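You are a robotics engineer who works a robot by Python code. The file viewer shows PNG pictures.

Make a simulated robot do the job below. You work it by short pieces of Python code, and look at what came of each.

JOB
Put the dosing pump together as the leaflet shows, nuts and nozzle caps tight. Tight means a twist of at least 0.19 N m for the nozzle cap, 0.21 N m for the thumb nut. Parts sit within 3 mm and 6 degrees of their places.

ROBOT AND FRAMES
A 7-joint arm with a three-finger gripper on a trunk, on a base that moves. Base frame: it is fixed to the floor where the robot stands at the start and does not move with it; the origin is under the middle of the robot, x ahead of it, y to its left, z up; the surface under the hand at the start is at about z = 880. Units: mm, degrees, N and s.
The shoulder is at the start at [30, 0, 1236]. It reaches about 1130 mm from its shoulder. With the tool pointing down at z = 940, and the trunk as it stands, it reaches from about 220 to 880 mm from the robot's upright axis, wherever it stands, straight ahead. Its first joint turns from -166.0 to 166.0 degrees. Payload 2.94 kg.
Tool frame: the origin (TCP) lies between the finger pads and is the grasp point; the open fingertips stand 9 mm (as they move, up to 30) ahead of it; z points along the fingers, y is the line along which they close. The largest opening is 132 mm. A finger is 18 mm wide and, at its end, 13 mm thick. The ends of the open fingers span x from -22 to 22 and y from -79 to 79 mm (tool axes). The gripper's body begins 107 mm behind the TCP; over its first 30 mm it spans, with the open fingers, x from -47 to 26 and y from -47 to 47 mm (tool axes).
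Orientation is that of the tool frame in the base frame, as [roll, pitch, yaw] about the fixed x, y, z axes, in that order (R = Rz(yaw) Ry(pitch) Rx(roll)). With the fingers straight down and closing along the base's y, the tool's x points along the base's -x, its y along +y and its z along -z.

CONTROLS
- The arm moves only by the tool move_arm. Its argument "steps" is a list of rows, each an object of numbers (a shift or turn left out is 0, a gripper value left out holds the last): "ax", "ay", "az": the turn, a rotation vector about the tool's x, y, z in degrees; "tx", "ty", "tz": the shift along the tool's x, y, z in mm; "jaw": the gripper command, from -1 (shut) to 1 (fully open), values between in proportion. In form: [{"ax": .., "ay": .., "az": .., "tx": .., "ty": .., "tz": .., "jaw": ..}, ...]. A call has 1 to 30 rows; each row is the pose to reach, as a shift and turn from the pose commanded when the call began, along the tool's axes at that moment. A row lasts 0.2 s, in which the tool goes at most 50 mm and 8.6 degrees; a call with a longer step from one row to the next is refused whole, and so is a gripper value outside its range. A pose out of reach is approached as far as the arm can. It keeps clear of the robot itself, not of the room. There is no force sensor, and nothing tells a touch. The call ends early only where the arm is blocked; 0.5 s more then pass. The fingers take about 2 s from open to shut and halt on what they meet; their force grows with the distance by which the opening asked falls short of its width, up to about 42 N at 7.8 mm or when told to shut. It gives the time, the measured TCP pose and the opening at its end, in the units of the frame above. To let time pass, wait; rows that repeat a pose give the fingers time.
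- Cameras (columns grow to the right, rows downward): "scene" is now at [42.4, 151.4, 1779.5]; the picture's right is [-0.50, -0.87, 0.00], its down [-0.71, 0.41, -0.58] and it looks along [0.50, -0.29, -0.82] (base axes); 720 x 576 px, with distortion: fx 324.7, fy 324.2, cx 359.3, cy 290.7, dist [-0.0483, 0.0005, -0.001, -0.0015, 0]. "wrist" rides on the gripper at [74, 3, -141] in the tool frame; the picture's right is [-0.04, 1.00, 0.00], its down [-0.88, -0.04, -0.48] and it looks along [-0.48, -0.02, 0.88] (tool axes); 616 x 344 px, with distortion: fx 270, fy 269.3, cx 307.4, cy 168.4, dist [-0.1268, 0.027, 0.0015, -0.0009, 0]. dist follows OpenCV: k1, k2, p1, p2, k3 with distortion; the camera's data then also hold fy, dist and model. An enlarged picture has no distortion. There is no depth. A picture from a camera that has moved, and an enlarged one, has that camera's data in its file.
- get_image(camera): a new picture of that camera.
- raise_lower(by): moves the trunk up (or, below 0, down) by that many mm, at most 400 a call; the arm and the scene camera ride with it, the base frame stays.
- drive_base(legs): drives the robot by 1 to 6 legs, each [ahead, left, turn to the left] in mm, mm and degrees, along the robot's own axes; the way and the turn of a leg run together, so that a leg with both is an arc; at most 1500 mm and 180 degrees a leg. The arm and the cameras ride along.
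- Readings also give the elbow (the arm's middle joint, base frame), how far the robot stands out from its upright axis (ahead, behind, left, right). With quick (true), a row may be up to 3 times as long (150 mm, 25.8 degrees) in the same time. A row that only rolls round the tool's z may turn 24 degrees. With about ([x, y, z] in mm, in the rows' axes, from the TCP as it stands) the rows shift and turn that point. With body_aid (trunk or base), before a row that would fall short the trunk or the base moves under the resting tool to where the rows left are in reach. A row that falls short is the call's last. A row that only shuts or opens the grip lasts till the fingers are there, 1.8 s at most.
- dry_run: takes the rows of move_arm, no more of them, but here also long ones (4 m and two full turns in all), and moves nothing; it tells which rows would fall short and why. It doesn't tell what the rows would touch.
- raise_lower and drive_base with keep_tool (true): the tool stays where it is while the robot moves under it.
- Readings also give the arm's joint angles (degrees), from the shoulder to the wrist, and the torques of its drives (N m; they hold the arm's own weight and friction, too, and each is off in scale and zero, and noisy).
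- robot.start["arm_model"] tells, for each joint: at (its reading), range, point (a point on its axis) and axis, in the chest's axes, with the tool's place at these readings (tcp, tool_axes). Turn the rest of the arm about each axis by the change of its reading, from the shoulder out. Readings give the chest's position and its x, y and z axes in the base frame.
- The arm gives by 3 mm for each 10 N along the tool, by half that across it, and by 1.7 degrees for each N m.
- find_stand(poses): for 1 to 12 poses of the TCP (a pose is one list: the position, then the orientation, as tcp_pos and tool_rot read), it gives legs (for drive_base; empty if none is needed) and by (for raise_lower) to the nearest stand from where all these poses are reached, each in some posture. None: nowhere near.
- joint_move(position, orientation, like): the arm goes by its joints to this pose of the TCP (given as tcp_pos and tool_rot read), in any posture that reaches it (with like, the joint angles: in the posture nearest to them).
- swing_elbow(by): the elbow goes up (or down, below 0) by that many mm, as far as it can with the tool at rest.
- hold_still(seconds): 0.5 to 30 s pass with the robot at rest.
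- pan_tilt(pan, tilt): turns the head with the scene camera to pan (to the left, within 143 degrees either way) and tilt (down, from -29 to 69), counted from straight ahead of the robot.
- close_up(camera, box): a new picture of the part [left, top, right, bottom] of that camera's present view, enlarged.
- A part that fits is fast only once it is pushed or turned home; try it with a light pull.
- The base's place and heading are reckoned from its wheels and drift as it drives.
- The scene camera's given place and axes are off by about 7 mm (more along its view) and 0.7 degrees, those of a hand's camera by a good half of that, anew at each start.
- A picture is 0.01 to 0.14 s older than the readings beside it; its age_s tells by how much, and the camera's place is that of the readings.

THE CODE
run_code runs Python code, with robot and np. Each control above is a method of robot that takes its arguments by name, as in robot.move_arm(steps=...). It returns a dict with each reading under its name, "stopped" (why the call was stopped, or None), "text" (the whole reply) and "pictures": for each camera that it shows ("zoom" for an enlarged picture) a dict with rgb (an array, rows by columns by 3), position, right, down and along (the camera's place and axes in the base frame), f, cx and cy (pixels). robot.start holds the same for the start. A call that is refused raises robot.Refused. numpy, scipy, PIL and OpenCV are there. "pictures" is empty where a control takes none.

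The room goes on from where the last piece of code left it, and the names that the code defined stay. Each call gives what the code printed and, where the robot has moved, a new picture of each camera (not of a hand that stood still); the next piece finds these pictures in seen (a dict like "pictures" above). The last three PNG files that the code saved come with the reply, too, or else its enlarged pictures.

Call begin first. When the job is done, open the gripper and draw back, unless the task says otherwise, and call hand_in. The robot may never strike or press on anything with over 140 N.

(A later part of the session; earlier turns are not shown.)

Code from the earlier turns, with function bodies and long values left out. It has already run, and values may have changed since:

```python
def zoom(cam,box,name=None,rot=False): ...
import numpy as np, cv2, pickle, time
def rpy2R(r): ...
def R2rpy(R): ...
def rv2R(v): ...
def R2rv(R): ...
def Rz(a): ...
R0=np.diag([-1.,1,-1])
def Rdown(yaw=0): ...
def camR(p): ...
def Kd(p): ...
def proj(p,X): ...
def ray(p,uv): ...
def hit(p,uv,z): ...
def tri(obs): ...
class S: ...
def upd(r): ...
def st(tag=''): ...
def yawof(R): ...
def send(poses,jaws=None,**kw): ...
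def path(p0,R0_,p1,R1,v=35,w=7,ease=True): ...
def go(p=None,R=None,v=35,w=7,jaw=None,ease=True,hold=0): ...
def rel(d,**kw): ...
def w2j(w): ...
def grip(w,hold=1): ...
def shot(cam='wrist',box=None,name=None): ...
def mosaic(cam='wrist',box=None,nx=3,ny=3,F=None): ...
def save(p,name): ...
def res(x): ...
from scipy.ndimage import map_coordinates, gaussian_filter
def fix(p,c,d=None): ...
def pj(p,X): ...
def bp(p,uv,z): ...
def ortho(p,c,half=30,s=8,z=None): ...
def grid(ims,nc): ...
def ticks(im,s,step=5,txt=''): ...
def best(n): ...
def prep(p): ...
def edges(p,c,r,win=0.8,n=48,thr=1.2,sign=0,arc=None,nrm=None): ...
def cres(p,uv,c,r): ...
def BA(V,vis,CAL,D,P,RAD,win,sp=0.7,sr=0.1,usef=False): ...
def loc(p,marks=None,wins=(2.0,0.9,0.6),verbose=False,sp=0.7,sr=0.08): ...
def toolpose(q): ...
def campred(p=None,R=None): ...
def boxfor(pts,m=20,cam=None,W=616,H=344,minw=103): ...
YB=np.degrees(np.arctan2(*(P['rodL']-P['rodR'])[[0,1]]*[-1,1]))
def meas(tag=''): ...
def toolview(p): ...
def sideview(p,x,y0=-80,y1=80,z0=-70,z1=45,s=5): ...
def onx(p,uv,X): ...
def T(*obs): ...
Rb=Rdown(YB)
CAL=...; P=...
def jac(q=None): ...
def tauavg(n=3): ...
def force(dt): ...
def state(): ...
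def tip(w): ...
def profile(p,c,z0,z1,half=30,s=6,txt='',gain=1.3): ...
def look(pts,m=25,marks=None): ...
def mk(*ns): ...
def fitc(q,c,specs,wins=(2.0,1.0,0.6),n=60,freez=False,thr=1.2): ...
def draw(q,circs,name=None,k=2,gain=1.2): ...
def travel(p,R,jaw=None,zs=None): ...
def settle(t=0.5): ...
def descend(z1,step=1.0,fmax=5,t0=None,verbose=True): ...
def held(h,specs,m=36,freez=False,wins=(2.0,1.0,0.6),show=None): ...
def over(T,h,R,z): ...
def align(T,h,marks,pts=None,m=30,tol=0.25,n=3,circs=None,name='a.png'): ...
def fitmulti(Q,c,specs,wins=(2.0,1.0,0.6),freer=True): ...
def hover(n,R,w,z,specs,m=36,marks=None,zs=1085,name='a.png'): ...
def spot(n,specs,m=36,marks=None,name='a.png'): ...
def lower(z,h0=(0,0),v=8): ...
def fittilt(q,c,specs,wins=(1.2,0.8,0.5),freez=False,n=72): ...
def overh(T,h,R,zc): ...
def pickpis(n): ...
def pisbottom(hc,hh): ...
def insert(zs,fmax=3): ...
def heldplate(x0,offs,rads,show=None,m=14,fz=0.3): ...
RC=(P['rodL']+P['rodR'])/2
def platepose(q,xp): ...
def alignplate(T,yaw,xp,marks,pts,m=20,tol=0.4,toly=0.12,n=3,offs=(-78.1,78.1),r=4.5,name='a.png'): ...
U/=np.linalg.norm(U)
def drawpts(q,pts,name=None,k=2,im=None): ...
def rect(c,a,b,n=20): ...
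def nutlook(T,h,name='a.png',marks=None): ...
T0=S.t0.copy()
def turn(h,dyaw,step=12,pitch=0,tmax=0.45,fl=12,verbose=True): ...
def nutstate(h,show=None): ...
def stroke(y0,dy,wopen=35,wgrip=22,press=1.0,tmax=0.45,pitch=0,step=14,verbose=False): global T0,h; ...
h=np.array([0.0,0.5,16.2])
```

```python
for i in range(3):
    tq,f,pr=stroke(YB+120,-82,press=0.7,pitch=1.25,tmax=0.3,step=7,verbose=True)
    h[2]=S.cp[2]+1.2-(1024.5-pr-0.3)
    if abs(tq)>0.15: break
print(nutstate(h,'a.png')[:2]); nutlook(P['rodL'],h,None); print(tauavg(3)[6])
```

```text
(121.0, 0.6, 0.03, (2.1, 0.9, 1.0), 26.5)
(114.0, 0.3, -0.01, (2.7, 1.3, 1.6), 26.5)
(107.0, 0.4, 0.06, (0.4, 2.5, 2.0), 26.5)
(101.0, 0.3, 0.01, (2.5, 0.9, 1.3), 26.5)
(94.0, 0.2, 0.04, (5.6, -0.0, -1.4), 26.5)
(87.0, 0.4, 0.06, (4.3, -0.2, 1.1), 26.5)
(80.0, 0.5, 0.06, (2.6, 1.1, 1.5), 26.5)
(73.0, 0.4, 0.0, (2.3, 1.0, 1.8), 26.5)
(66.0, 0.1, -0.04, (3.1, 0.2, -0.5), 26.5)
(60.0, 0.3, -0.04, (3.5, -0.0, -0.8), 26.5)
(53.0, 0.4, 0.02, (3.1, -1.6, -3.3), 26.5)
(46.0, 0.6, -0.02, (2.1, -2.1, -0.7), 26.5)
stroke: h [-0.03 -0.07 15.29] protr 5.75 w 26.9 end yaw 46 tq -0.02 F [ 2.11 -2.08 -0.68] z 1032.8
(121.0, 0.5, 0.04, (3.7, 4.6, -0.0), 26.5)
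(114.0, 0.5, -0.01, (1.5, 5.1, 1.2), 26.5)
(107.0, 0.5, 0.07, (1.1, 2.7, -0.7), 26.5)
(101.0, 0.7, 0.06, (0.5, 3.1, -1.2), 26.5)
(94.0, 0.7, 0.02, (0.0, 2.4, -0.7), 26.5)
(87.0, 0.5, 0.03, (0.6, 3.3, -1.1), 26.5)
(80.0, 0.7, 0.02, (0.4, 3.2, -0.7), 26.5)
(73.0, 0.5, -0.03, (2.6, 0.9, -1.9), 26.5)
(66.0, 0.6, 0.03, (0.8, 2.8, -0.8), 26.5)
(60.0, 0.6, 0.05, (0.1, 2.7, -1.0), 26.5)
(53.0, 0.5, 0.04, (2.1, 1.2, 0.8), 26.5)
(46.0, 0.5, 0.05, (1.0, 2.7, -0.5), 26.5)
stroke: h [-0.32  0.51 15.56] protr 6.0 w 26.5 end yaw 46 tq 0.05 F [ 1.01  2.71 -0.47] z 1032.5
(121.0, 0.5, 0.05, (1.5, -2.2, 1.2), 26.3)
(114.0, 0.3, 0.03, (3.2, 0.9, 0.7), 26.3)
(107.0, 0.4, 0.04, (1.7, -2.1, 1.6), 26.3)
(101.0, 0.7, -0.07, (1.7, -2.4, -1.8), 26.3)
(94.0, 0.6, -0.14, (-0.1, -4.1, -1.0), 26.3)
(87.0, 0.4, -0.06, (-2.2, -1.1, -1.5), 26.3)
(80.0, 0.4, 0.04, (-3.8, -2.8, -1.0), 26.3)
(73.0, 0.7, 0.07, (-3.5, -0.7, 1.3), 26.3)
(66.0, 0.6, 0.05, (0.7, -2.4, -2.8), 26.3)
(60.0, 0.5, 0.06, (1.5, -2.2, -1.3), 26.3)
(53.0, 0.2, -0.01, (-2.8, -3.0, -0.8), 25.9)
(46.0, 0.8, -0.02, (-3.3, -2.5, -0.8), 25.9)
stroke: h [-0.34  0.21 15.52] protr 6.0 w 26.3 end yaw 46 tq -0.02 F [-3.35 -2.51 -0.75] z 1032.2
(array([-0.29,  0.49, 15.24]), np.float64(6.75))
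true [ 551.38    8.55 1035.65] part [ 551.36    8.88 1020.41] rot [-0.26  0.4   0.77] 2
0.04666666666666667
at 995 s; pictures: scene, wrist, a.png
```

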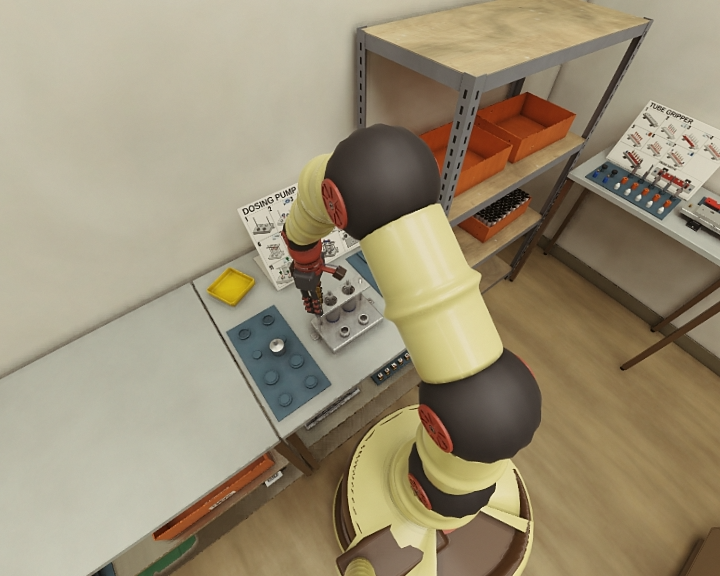

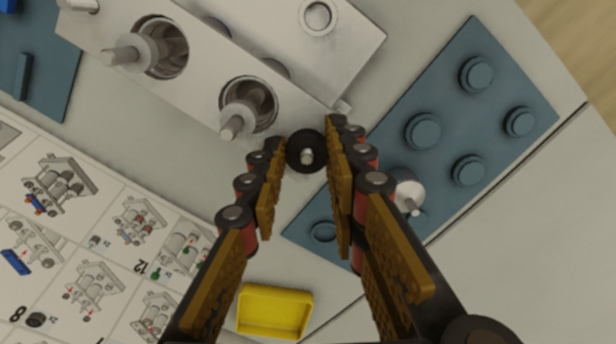

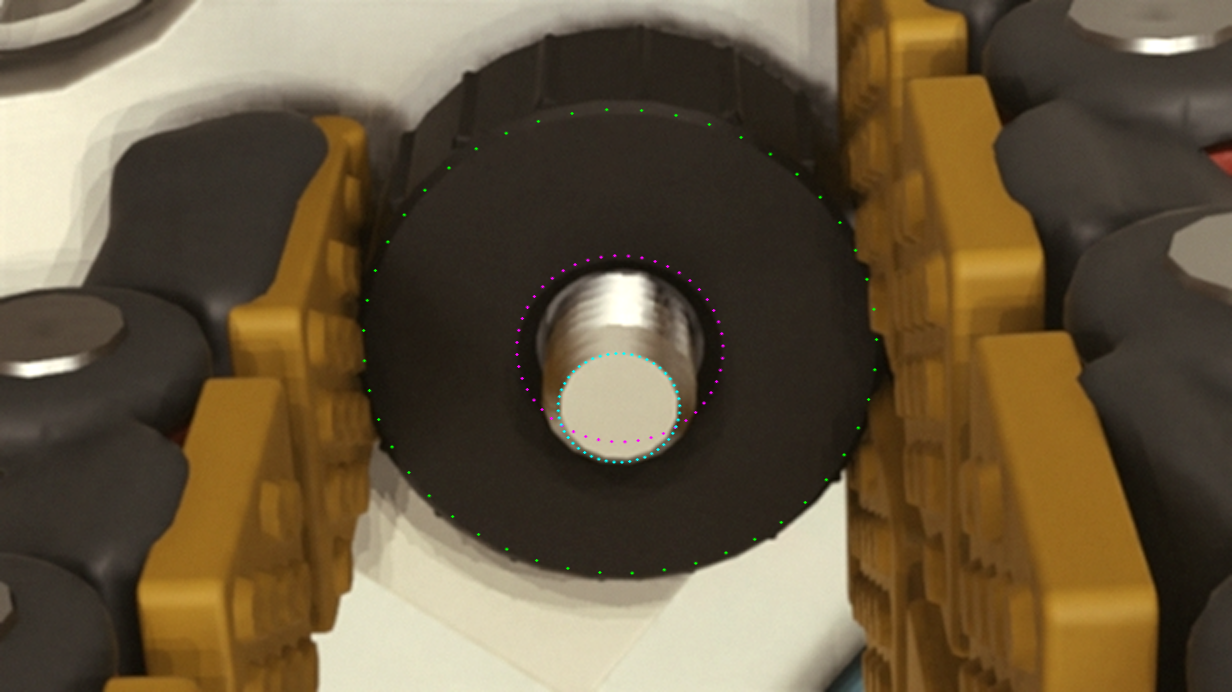

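```python
for i in range(4):
    tq,f,pr=stroke(YB+120,-82,press=0.7,pitch=1.25,tmax=0.3,step=7,verbose=False)
    h[2]=S.cp[2]+1.7-(1024.5-pr-0.3)
    if abs(tq)>0.15: break
print(nutstate(h,'a.png')[:2]); nutlook(P['rodL'],h,None); print(tauavg(3)[6]); st()
```

```text
stroke: h [ 0.15  0.85 15.24] protr 6.5 w 26.2 end yaw 46 tq 0.04 F [-3.98  3.98  2.15] z 1032.0
stroke: h [ 0.5   0.24 15.95] protr 6.75 w 27.1 end yaw 46 tq 0.10 F [-2.55  2.68  2.15] z 1031.7
stroke: h [ 0.17  0.03 15.92] protr 7.25 w 26.8 end yaw 46 tq 0.11 F [-1.74  3.    1.86] z 1031.4
stroke: h [ 0.51 -0.13 16.14] protr 7.5 w 26.8 end yaw 46 tq -0.05 F [-5.22  0.63  3.61] z 1031.1
(array([ 0.95,  0.78, 16.1 ]), np.float64(8.25))
true [ 551.84    8.64 1037.03] part [ 551.56    8.19 1020.93] rot [0.04 0.05 0.81] 2
0.056666666666666664
 p [ 551.4    9.4 1037.1] cmd [ 551.46    8.43 1031.1 ] d [-0.06  0.97  6.  ] rot err [-0.    0.14  0.74] yaw 46.7 w 26.6 t 1091.3
at 1091 s; pictures: scene, wrist, a.png
```

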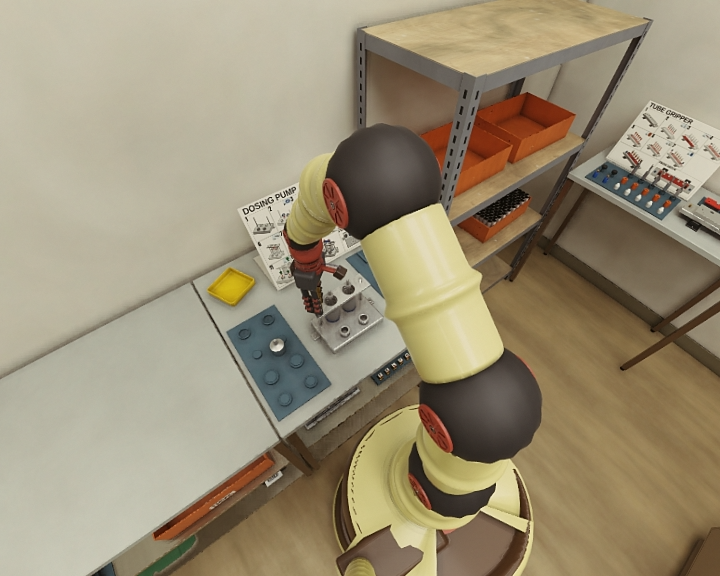

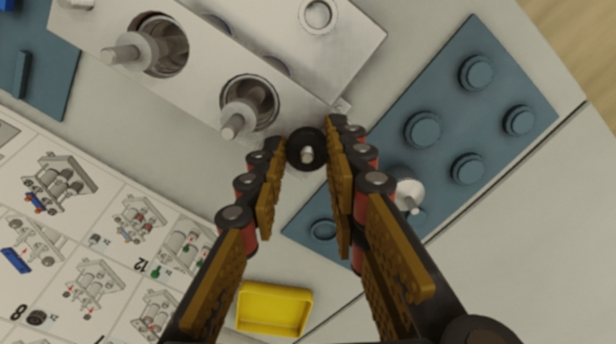

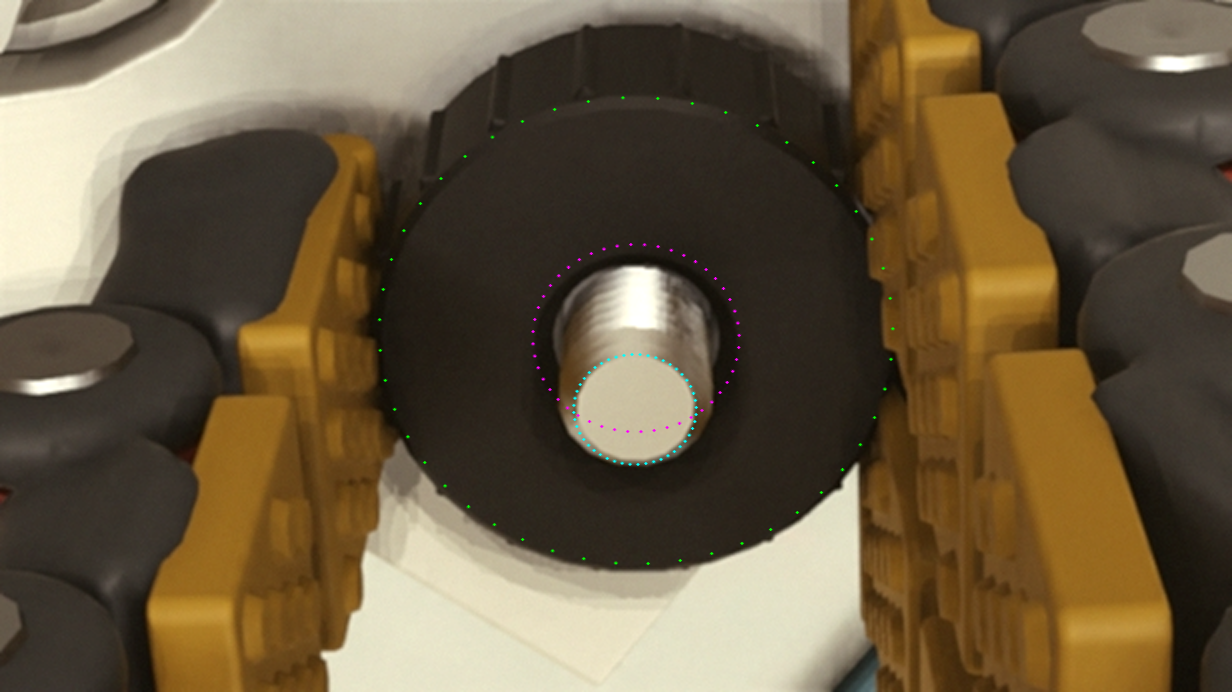

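```python
grip(36); settle(0.6); st()
def resync(q=None):
    if q is None: q=fix(shot('wrist',[250,100,400,184]),CAL)
    tp,tR=toolpose(q); print('resync by',tp-S.cp,R2rv(tR@S.cR.T),'read',S.p-S.cp); S.cp=tp.copy(); S.cR=tR.copy()
q=nutlook(P['rodL'],h,None); resync(q); y=yawof(S.cR)
go(S.cp+[0,0,15],Rdown(y),v=6); go([S.cp[0],S.cp[1],1100],v=15)
go([400,-10,1100],Rb,jaw=1)
go([440,-5,1020],Rb@rv2R([0,-35,0]),v=20,hold=1); settle(); st()
q=look([P['rodL']-[0,0,15],P['portL']],22,mk('portL','portR','rodL')); print(toolpose(q)[0]-S.cp,q['fit'])
v=shot('wrist',boxfor([P['rodL']-[0,0,15]],22)); q2=dict(v); q2.update({k:q[k] for k in('position','right','down','along')})
draw(q2,[([*P['rodL'][:2],z],r) for z,r in [(1024.5,3),(1018.5,13.4),(1006.5,14),(1002,9)]],'a.png',gain=1.6);
```

```text
p [ 553.2    9.2 1035.6] cmd [ 551.46    8.43 1031.1 ] d [1.74 0.77 4.5 ] rot err [-0.08  0.21  0.74] yaw 46.7 w 36.6 t 1093.0
true [ 553.64    9.04 1036.26] part [ 553.36    8.61 1020.16] rot [0.09 0.09 0.84] 2
resync by [2.18 0.62 5.16] [0.09 0.09 0.84] read [1.74 0.77 4.5 ]
 p [ 439.8   -5.8 1020.6] cmd [ 440.   -5. 1020.] d [-0.2 -0.8  0.6] rot err [-0.2   0.27 -0.27] yaw 7.7 w 131.8 t 1102.3
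[1.21 0.03 0.79] {'portL:port_i': (18, 0.24), 'portL:port_o': (21, 0.49), 'portR:port_i': (19, 0.14), 'portR:port_o': (17, 0.42), 'rodL:rod': (11, 0.16)}
at 1102 s; pictures: scene, wrist, a.png
```

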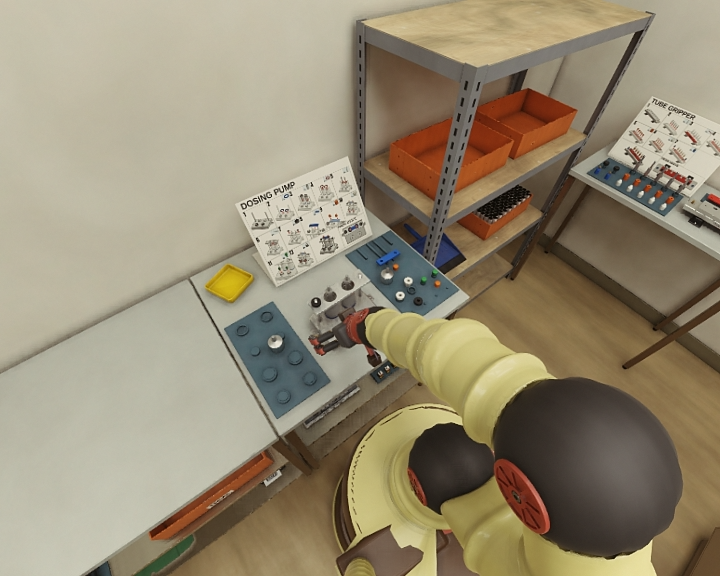

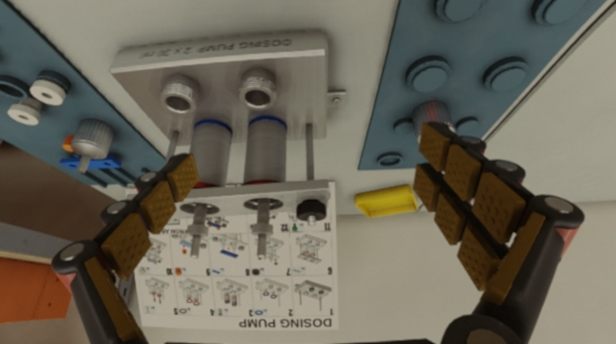

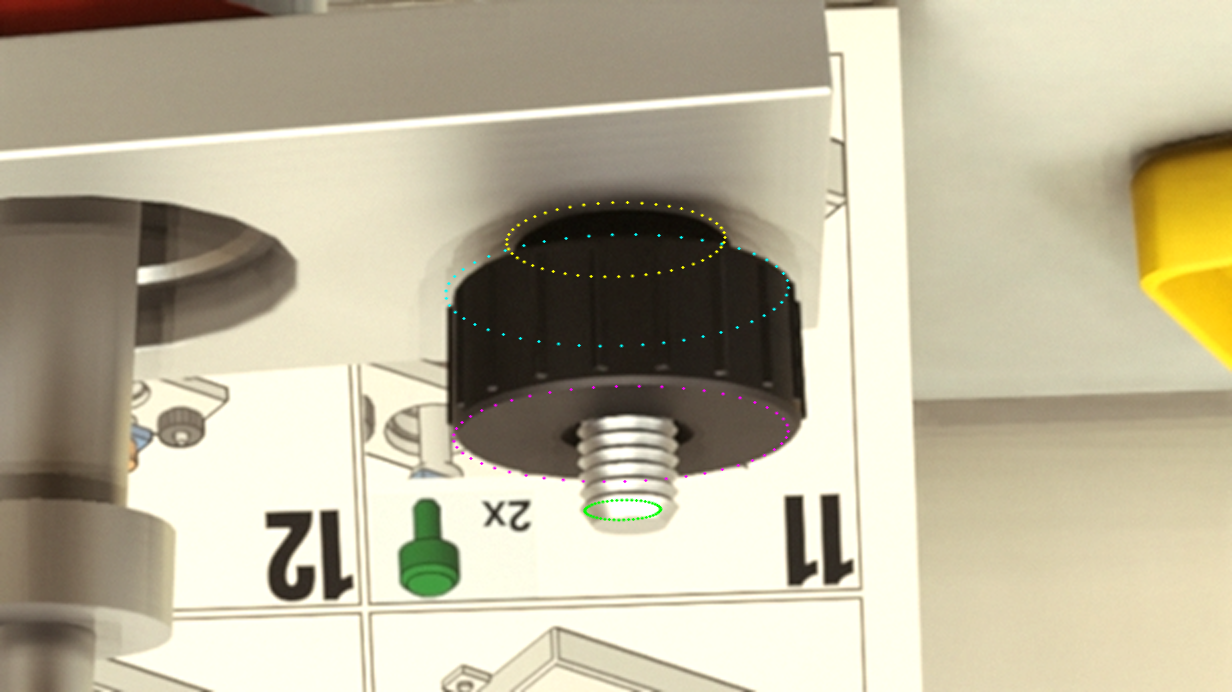

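```python
go([400,-10,1100],Rb,v=20)
travel([*P['rodL'][:2],1060],Rdown(YB+120),jaw=w2j(35),zs=1105)
def centre(T,y0,z,marks,pts,h0=(0,0.1),tol=0.45):
    for i in range(3):
        settle(); q=look(pts,18,marks); tp,tR=toolpose(q)
        tgt=np.array([T[0],T[1],z])-Rdown(y0)@np.array([h0[0],h0[1],0]); e=tgt-tp
        assert q['nmark']>=2 and np.linalg.norm(e[:2])<4,(e,q['nmark'])
        if np.linalg.norm(e[:2])<tol and abs(e[2])<1.2 or i==2: break
        if i==0: S.cp=tp.copy(); S.cR=tR.copy(); go(tgt,Rdown(y0),v=6)
        else: rel(e*0.8)
    return e
def stroke2(T,y0,dy,z,wopen=35,wgrip=22,press=0.6,tmax=0.3,pitch=1.25,step=7,verbose=False,marks=None,pts=None,fl=14):
    global T0
    if S.jaw<w2j(wopen)-0.01: grip(wopen); settle(0.4)
    a=y0-yawof(S.cR)
    if abs(a)>2:
        m=int(np.ceil(abs(a)/8)); Rs=S.cR.copy(); p=S.cp.copy(); send([(p,Rz(a*j/m)@Rs) for j in range(1,m+1)])
    e=centre(T,y0,z,marks or mk('portL','portR'),pts or [T,P['portL'],P['portR']])
    T0=tauavg(1); grip(wgrip); settle(0.6); w=S.w
    if press: rel([0,0,-press])
    tq,f=turn([0,0.1,0],dy,step=step,tmax=tmax,pitch=pitch,verbose=verbose,fl=fl)
    print('stroke: e',e,'w',w,'end yaw %.0f'%yawof(S.cR),'tq %.2f'%tq,'F',f); return tq,f
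centre(P['rodL'],YB+120,1060,mk('portL','portR'),[P['rodL'],P['portL'],P['portR']])
go([S.cp[0],S.cp[1],1033.5],v=6)
for i in range(3):
    tq,f=stroke2(P['rodL'],YB+120,-82,1033.3,verbose=True)
    if abs(tq)>0.2: break
print(nutstate(np.array([0,0,15.]),'a.png')[:2]); print(tauavg(3)[6]); st()
```

```text
(121.0, 0.3, 0.0, (0.7, -2.2, 1.3), 26.4)
(114.0, 0.1, -0.02, (2.4, -3.8, 1.4), 26.4)
(107.0, 0.0, 0.01, (1.4, -2.2, 1.3), 26.4)
(101.0, -0.1, 0.03, (0.3, -3.7, 1.6), 26.4)
(94.0, 0.2, 0.04, (2.2, -5.4, 1.7), 26.4)
(87.0, 0.1, 0.07, (0.2, -4.3, 2.1), 26.4)
(80.0, 0.1, -0.07, (-1.4, -4.0, 4.7), 26.4)
(73.0, 0.1, 0.03, (0.2, -4.3, 1.9), 26.4)
(66.0, 0.1, 0.06, (-1.2, -3.9, 5.0), 26.4)
(60.0, 0.2, 0.02, (0.8, -2.1, 1.5), 26.4)
(53.0, 0.2, 0.08, (-3.6, -2.4, 5.1), 26.0)
(46.0, 0.1, 0.07, (-3.3, -3.1, 5.1), 26.0)
stroke: e [-0.06  0.33 -0.33] w 26.4 end yaw 46 tq 0.07 F [-3.28 -3.1   5.08]
Traceback (most recent call last):
  File "code72", line 27, in <module>
    tq,f=stroke2(P['rodL'],YB+120,-82,1033.3,verbose=True)
         ~~~~~~~^^^^^^^^^^^^^^^^^^^^^^^^^^^^^^^^^^^^^^^^^^
  File "code72", line 15, in stroke2
    if S.jaw<w2j(wopen)-0.01: grip(wopen); settle(0.4)
                                           ~~~~~~^^^^^
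Refused: 0.4 is not a number from 0.5 to 30
at 1138 s; pictures: scene, wrist, 1799_zoom.png, 1802_zoom.png, 1805_zoom.png
```

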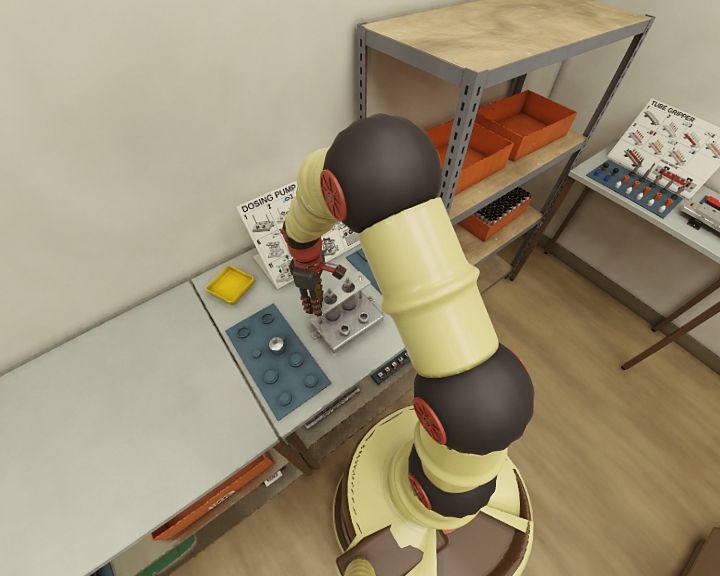

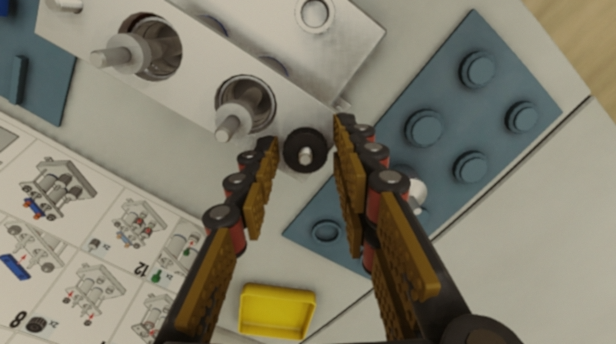

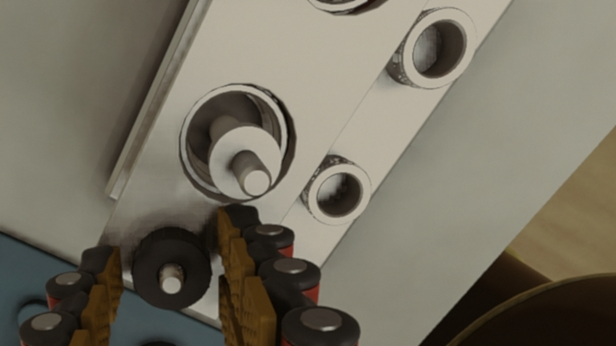

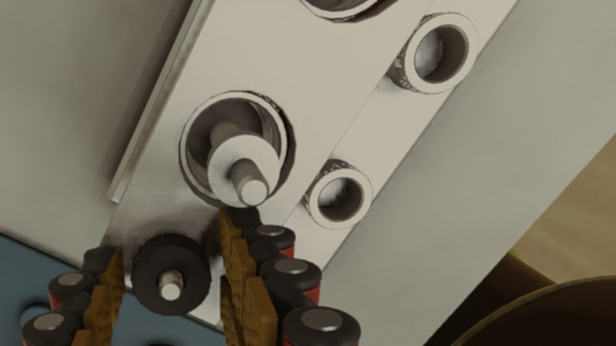

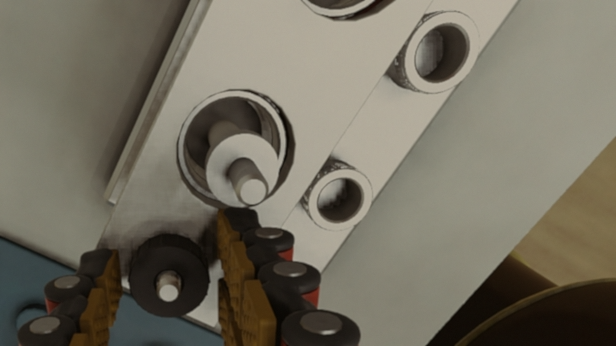

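```python
def settle(t=0.5): return upd(robot.hold_still(seconds=max(t,0.5)))
for i in range(4):
    tq,f=stroke2(P['rodL'],YB+120,-82,1033.3,verbose=True)
    if abs(tq)>0.2: break
print(nutstate(np.array([0,0,15.]),'a.png')[:2]); print(tauavg(3)[6]); st()
```

```text
(121.0, -0.4, -0.01, (1.3, 4.8, 1.2), 25.9)
(114.0, -0.3, 0.06, (4.0, 4.3, -2.2), 25.9)
(107.0, -0.2, 0.06, (2.7, 1.0, 0.8), 25.9)
(101.0, -0.1, 0.09, (5.2, 4.3, -1.8), 25.9)
(94.0, -0.2, -0.01, (7.3, 3.4, -2.2), 25.9)
(87.0, -0.2, 0.04, (6.6, 2.3, 0.3), 25.9)
(80.0, -0.0, 0.06, (6.7, 2.4, -0.1), 25.9)
(73.0, -0.2, -0.07, (6.9, 1.8, -0.3), 25.9)
(66.0, -0.2, 0.01, (7.2, 1.8, -2.0), 25.9)
(60.0, -0.1, -0.01, (7.5, 2.0, -2.4), 25.9)
(53.0, -0.1, 0.05, (4.0, 0.7, -1.3), 25.9)
(46.0, 0.0, 0.07, (3.7, 1.2, -1.9), 25.9)
stroke: e [ 0.45 -0.41  0.36] w 25.9 end yaw 46 tq 0.07 F [ 3.73  1.25 -1.91]
(121.0, -0.1, 0.06, (2.9, 1.6, 0.1), 26.0)
(114.0, 0.2, 0.06, (1.1, 3.2, -0.9), 26.0)
(107.0, -0.1, 0.02, (1.6, 3.3, -1.4), 26.0)
(101.0, -0.1, 0.05, (3.3, 1.5, -1.5), 26.0)
(94.0, -0.2, 0.01, (3.3, 1.2, -1.8), 26.0)
(87.0, 0.1, 0.06, (3.5, 1.4, -2.3), 26.0)
(80.0, 0.1, 0.07, (2.8, 1.9, -0.1), 26.0)
(73.0, 0.1, 0.06, (2.8, 1.2, 0.7), 26.0)
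(66.0, 0.1, 0.04, (1.6, -1.1, 1.7), 26.0)
(60.0, -0.0, -0.04, (4.2, -2.4, -2.2), 26.0)
(53.0, -0.1, 0.03, (2.6, -1.7, -1.9), 26.0)
(46.0, 0.1, 0.02, (4.0, 0.4, -2.7), 26.0)
stroke: e [-0.16  0.01  0.41] w 26.2 end yaw 46 tq 0.02 F [ 4.02  0.45 -2.66]
(121.0, 0.1, 0.04, (0.6, 3.1, 1.8), 26.6)
(114.0, 0.0, 0.05, (3.0, -2.2, 1.1), 26.6)
(107.0, 0.2, 0.08, (3.1, 1.3, 1.9), 26.6)
(101.0, -0.0, 0.07, (1.4, -1.4, 1.8), 26.6)
(94.0, -0.1, 0.01, (2.9, 0.2, 1.6), 26.6)
(87.0, 0.0, 0.1, (3.7, 0.1, -0.8), 26.6)
(80.0, -0.0, 0.07, (4.1, 0.2, -0.5), 26.6)
(73.0, 0.2, 0.04, (5.9, -0.8, -1.1), 26.6)
(66.0, 0.0, 0.07, (3.0, -1.7, -0.0), 26.6)
(60.0, 0.2, 0.11, (3.8, -2.3, 1.8), 26.6)
(53.0, -0.1, 0.1, (4.0, -2.7, 2.1), 26.6)
(46.0, 0.0, 0.01, (5.6, -3.9, 1.4), 26.6)
stroke: e [-0.36  0.08  0.92] w 26.6 end yaw 46 tq 0.01 F [ 5.56 -3.85  1.36]
(121.0, 0.1, -0.03, (2.1, 0.3, 2.1), 26.5)
(114.0, 0.0, 0.12, (3.5, 0.8, 1.3), 26.5)
(107.0, 0.0, 0.1, (4.4, -0.9, 3.4), 26.5)
(101.0, -0.1, 0.09, (5.8, -0.9, 0.6), 26.5)
(94.0, 0.0, 0.09, (4.9, -1.2, 1.6), 26.5)
(87.0, 0.2, 0.06, (3.3, -2.8, 2.0), 26.5)
(80.0, 0.2, 0.06, (4.5, -2.5, 1.2), 26.0)
(73.0, 0.3, 0.1, (4.0, -2.6, 1.6), 26.0)
(66.0, 0.2, 0.1, (4.0, -3.2, 1.8), 26.0)
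(60.0, 0.2, 0.15, (4.5, -2.5, 0.8), 26.0)
(53.0, 0.1, 0.14, (0.5, -3.8, 1.9), 26.0)
(46.0, 0.0, 0.08, (-0.1, -4.3, 1.9), 26.0)
stroke: e [ 0.15 -0.15  0.59] w 26.4 end yaw 46 tq 0.08 F [-0.06 -4.27  1.91]
(array([-1.62,  0.06, 15.  ]), np.float64(9.0))
0.04666666666666666
 p [ 550.4    8.7 1031.7] cmd [ 551.86    9.45 1030.65] d [-1.46 -0.75  1.05] rot err [-0.42 -0.15  0.04] yaw 46.0 w 26.0 t 1229.3
at 1229 s; pictures: scene, wrist, a.png
```

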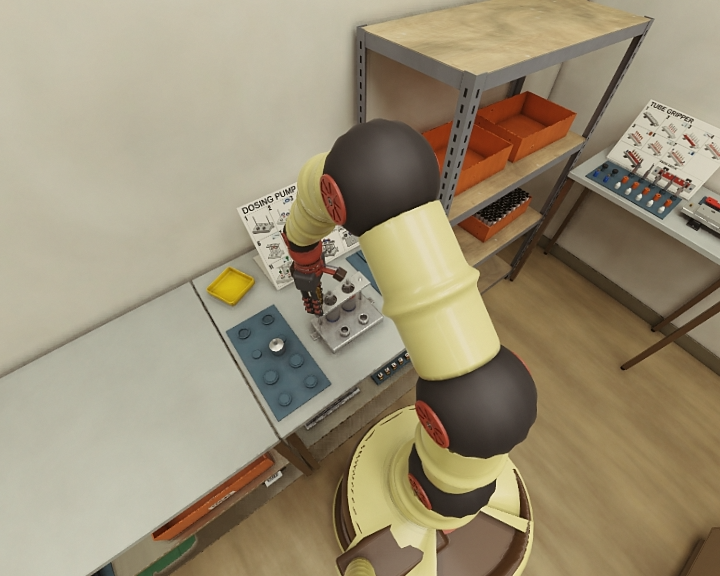

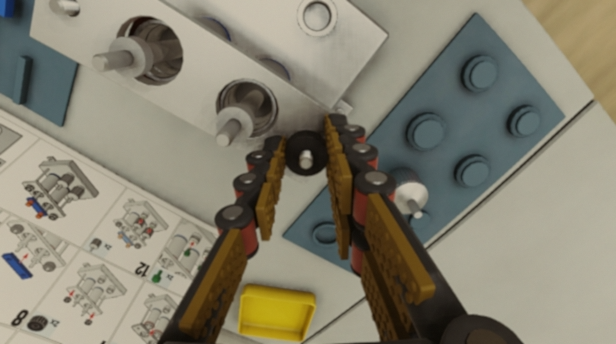

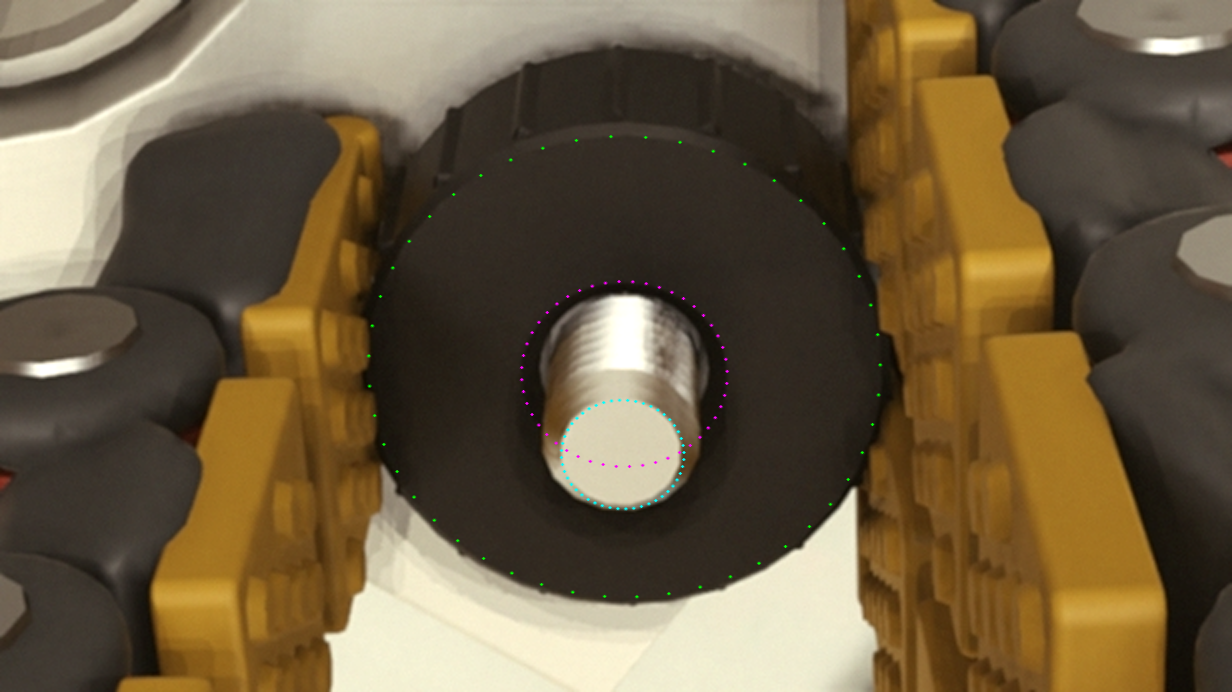

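```python
for i in range(4):
    tq,f=stroke2(P['rodL'],YB+120,-82,1034.0,wgrip=20,press=0.3,tmax=0.36,verbose=True)
    if abs(tq)>0.3: break
print(tauavg(4)[6]); print(nutstate(np.array([0,0,17.]),'a.png')[:2]);  st()
```

```text
(121.0, -0.2, 0.11, (0.3, 2.5, -1.7), 26.0)
(114.0, 0.1, 0.18, (2.3, 2.0, 0.8), 26.0)
(107.0, 0.1, 0.17, (1.9, 1.7, 1.4), 26.0)
(101.0, -0.0, 0.11, (-2.6, 0.4, -1.2), 26.0)
(94.0, 0.0, 0.12, (-2.5, -0.5, -2.0), 26.0)
(87.0, 0.1, 0.21, (-2.3, 2.4, 1.1), 26.0)
(80.0, 0.4, 0.18, (2.6, 0.6, 1.1), 26.0)
(73.0, 0.3, 0.33, (3.2, 0.6, -1.2), 26.0)
(66.0, 0.2, 0.26, (3.5, 0.2, -1.5), 26.4)
(60.0, 0.2, 0.22, (1.5, -1.9, -1.1), 26.0)
(53.0, 0.3, 0.27, (-0.2, -2.5, -0.9), 26.0)
(46.0, 0.1, 0.2, (-3.2, -2.9, -0.4), 26.0)
stroke: e [-0.27  0.34  1.03] w 26.0 end yaw 46 tq 0.20 F [-3.17 -2.93 -0.37]
(121.0, 0.3, 0.21, (2.3, 0.1, -1.6), 26.0)
(114.0, 0.6, 0.27, (3.5, -0.1, -1.9), 26.3)
(107.0, 0.6, 0.26, (5.6, -1.2, -2.5), 26.3)
(101.0, 0.2, 0.19, (4.2, -0.8, -0.2), 26.2)
(94.0, 0.4, 0.16, (2.1, -2.9, 0.8), 26.2)
(87.0, 0.2, 0.21, (0.9, -5.3, 0.5), 26.2)
(80.0, 0.8, 0.44, (1.8, -3.5, 0.7), 26.6)
stroke: e [0.08 0.38 0.88] w 26.2 end yaw 80 tq 0.44 F [ 1.8  -3.53  0.71]
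0.3975
(array([-0.88, -0.12, 17.  ]), np.float64(9.0))
 p [ 551.6    8.3 1033.6] cmd [ 551.89    9.64 1032.95] d [-0.29 -1.34  0.65] rot err [-0.28  0.15  0.48] yaw 80.6 w 26.6 t 1272.0
at 1272 s; pictures: scene, wrist, a.png
```

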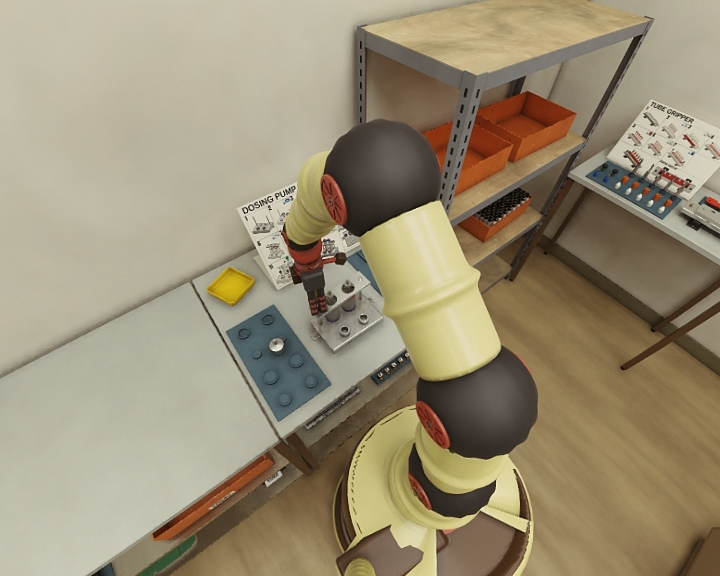

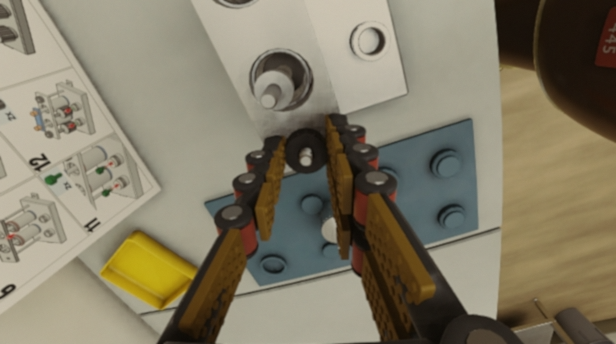

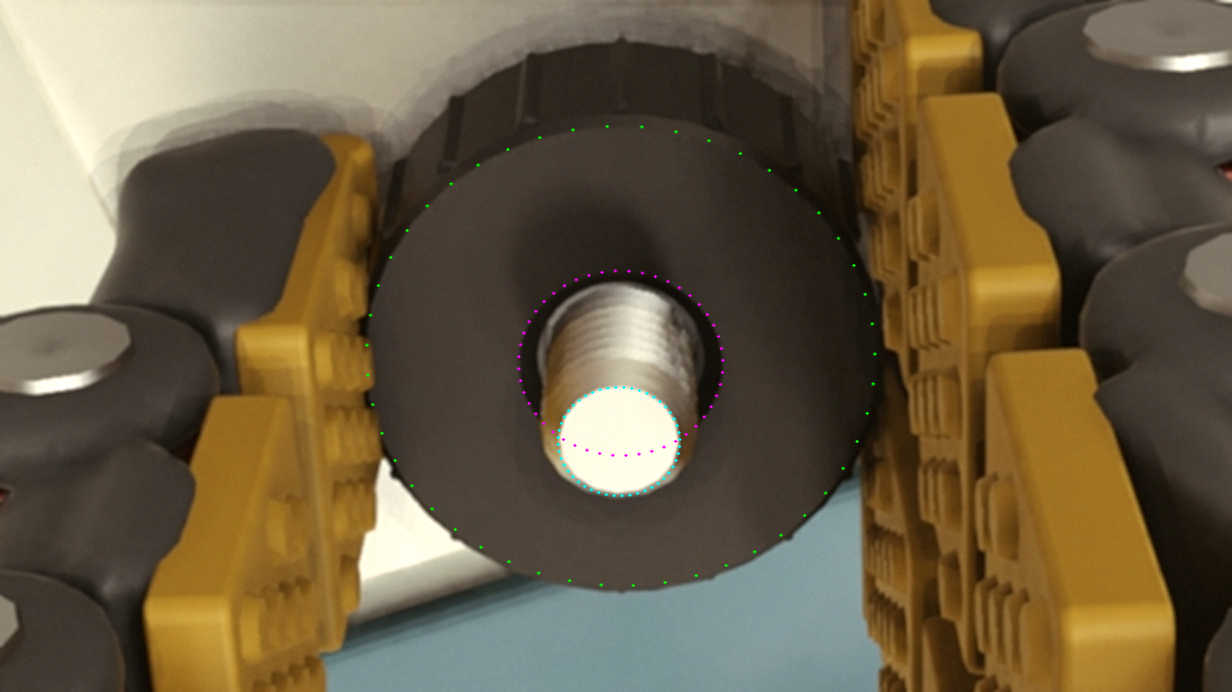

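```python
def unwrap(h,r,dz0,dz1,a0=110,a1=250,s=8,m=16):
    cam=campred(np.zeros(3),R0); v=shot('wrist',boxfor([R0@h],m,cam)); q=dict(v); q.update({k:cam[k] for k in('position','right','down','along')})
    a=np.radians(np.arange(a0,a1,0.125)); z=np.arange(dz1*s,dz0*s,-1)/s
    A,Z=np.meshgrid(a,z); X=R0@h+np.c_[r*np.cos(A.ravel()),r*np.sin(A.ravel()),Z.ravel()]
    uv=pj(q,X).astype(np.float32).reshape(*A.shape,2)
    im=cv2.remap(q['rgb'].astype('uint8'),uv[...,0],uv[...,1],cv2.INTER_CUBIC).astype(float); lo,hi=np.percentile(im,[2,90])
    return np.clip((im-lo)/(hi-lo)*200+20,0,255).astype('uint8')
ims=[]
for k in range(10):
    im=unwrap(np.array([-0.88,-0.1,17]),14,-10,-1); t=tauavg(3)[6]; cv2.putText(im,'%.0f tq %.2f w %.1f'%(yawof(S.cR),t,S.w),(5,20),0,0.6,(0,255,0),2); ims.append(im); print(round(yawof(S.cR)),round(t,2),round(yawof(S.R)-yawof(S.cR),1),S.w)
    if t>0.7 or k==9: break
    turn([0,0.1,0],-3,step=3,tmax=1,verbose=False)
save(np.vstack(ims),'a.png')
```

```text
80 0.29 0.5 26.6
77 -0.03 0.1 26.6
74 0.15 0.1 25.8
71 0.17 0.5 25.8
68 0.18 0.4 26.2
65 0.24 0.3 26.2
62 0.19 -0.0 26.2
59 0.14 0.2 26.2
56 0.21 0.2 26.5
53 0.15 0.2 25.6
at 1297 s; pictures: scene, wrist, a.png
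```

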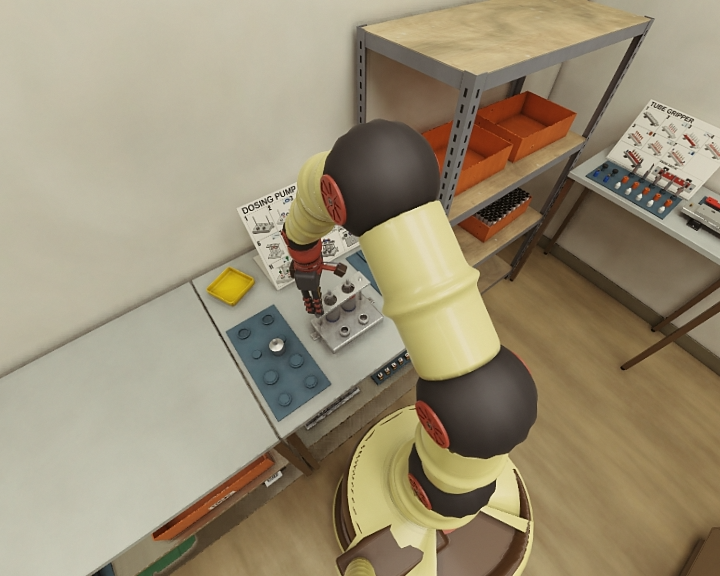

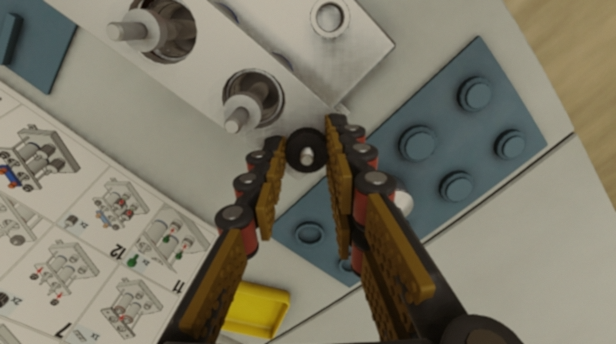

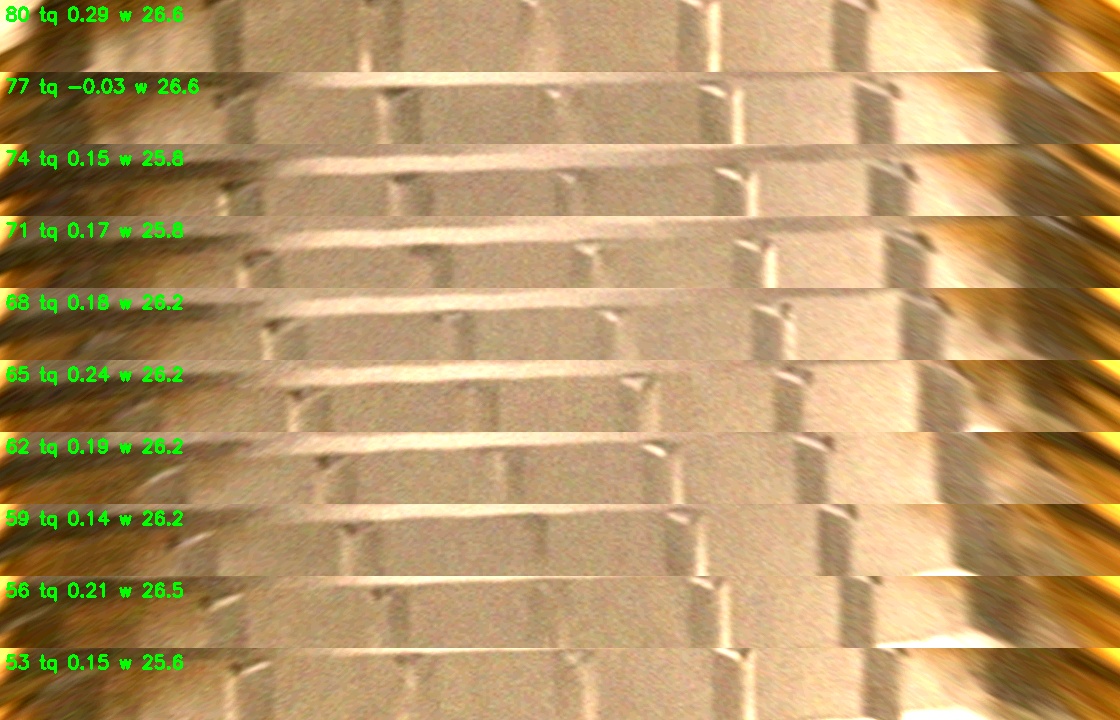

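```python
grip(36); settle(0.6); q=nutlook(P['rodL'],h,None); resync(q); y=yawof(S.cR)
go(S.cp+[0,0,18],Rdown(y),v=6); go([S.cp[0],S.cp[1],1105],v=15)
def frontview(names='ab',zp=1002.0):
    go([420,-85,1110],Rb,jaw=1)
    go([440,-85,1030],Rb@rv2R([0,-30,0]),v=20,hold=1); settle()
    q=look([RC+U*95-[0,0,20],RC-U*95-[0,0,20],P['portL'],P['portR']],22,mk('portL','portR')); print(toolpose(q)[0]-S.cp,q['fit'])
    out=[]
    for s,n in zip((1,-1),names):
        v=shot('wrist',boxfor([RC+U*s*55-[0,0,15]],36)); v.update({k:q[k] for k in('position','right','down','along')}); out.append(v)
        drawpts(v,np.vstack([rect(np.r_[RC[:2],zp],95.3,27.9,40),rect(np.r_[RC[:2],zp-10],95.3,27.9,40)[40:80]]),n+'.png')
    return q,out
q,out=frontview()
```

```text
true [ 551.35   10.1  1033.44] part [ 551.04    9.55 1017.34] rot [-0.22  0.35 -0.18] 2
resync by [-0.52  0.51  0.49] [-0.22  0.35 -0.18] read [-0.78  0.31  0.15]
[ 0.5  -0.32 -1.64] {'portL:port_i': (22, 0.07), 'portL:port_o': (16, 0.04), 'portR:port_i': (20, 0.06), 'portR:port_o': (17, 0.06)}
at 1308 s; pictures: scene, wrist, a.png, b.png
```

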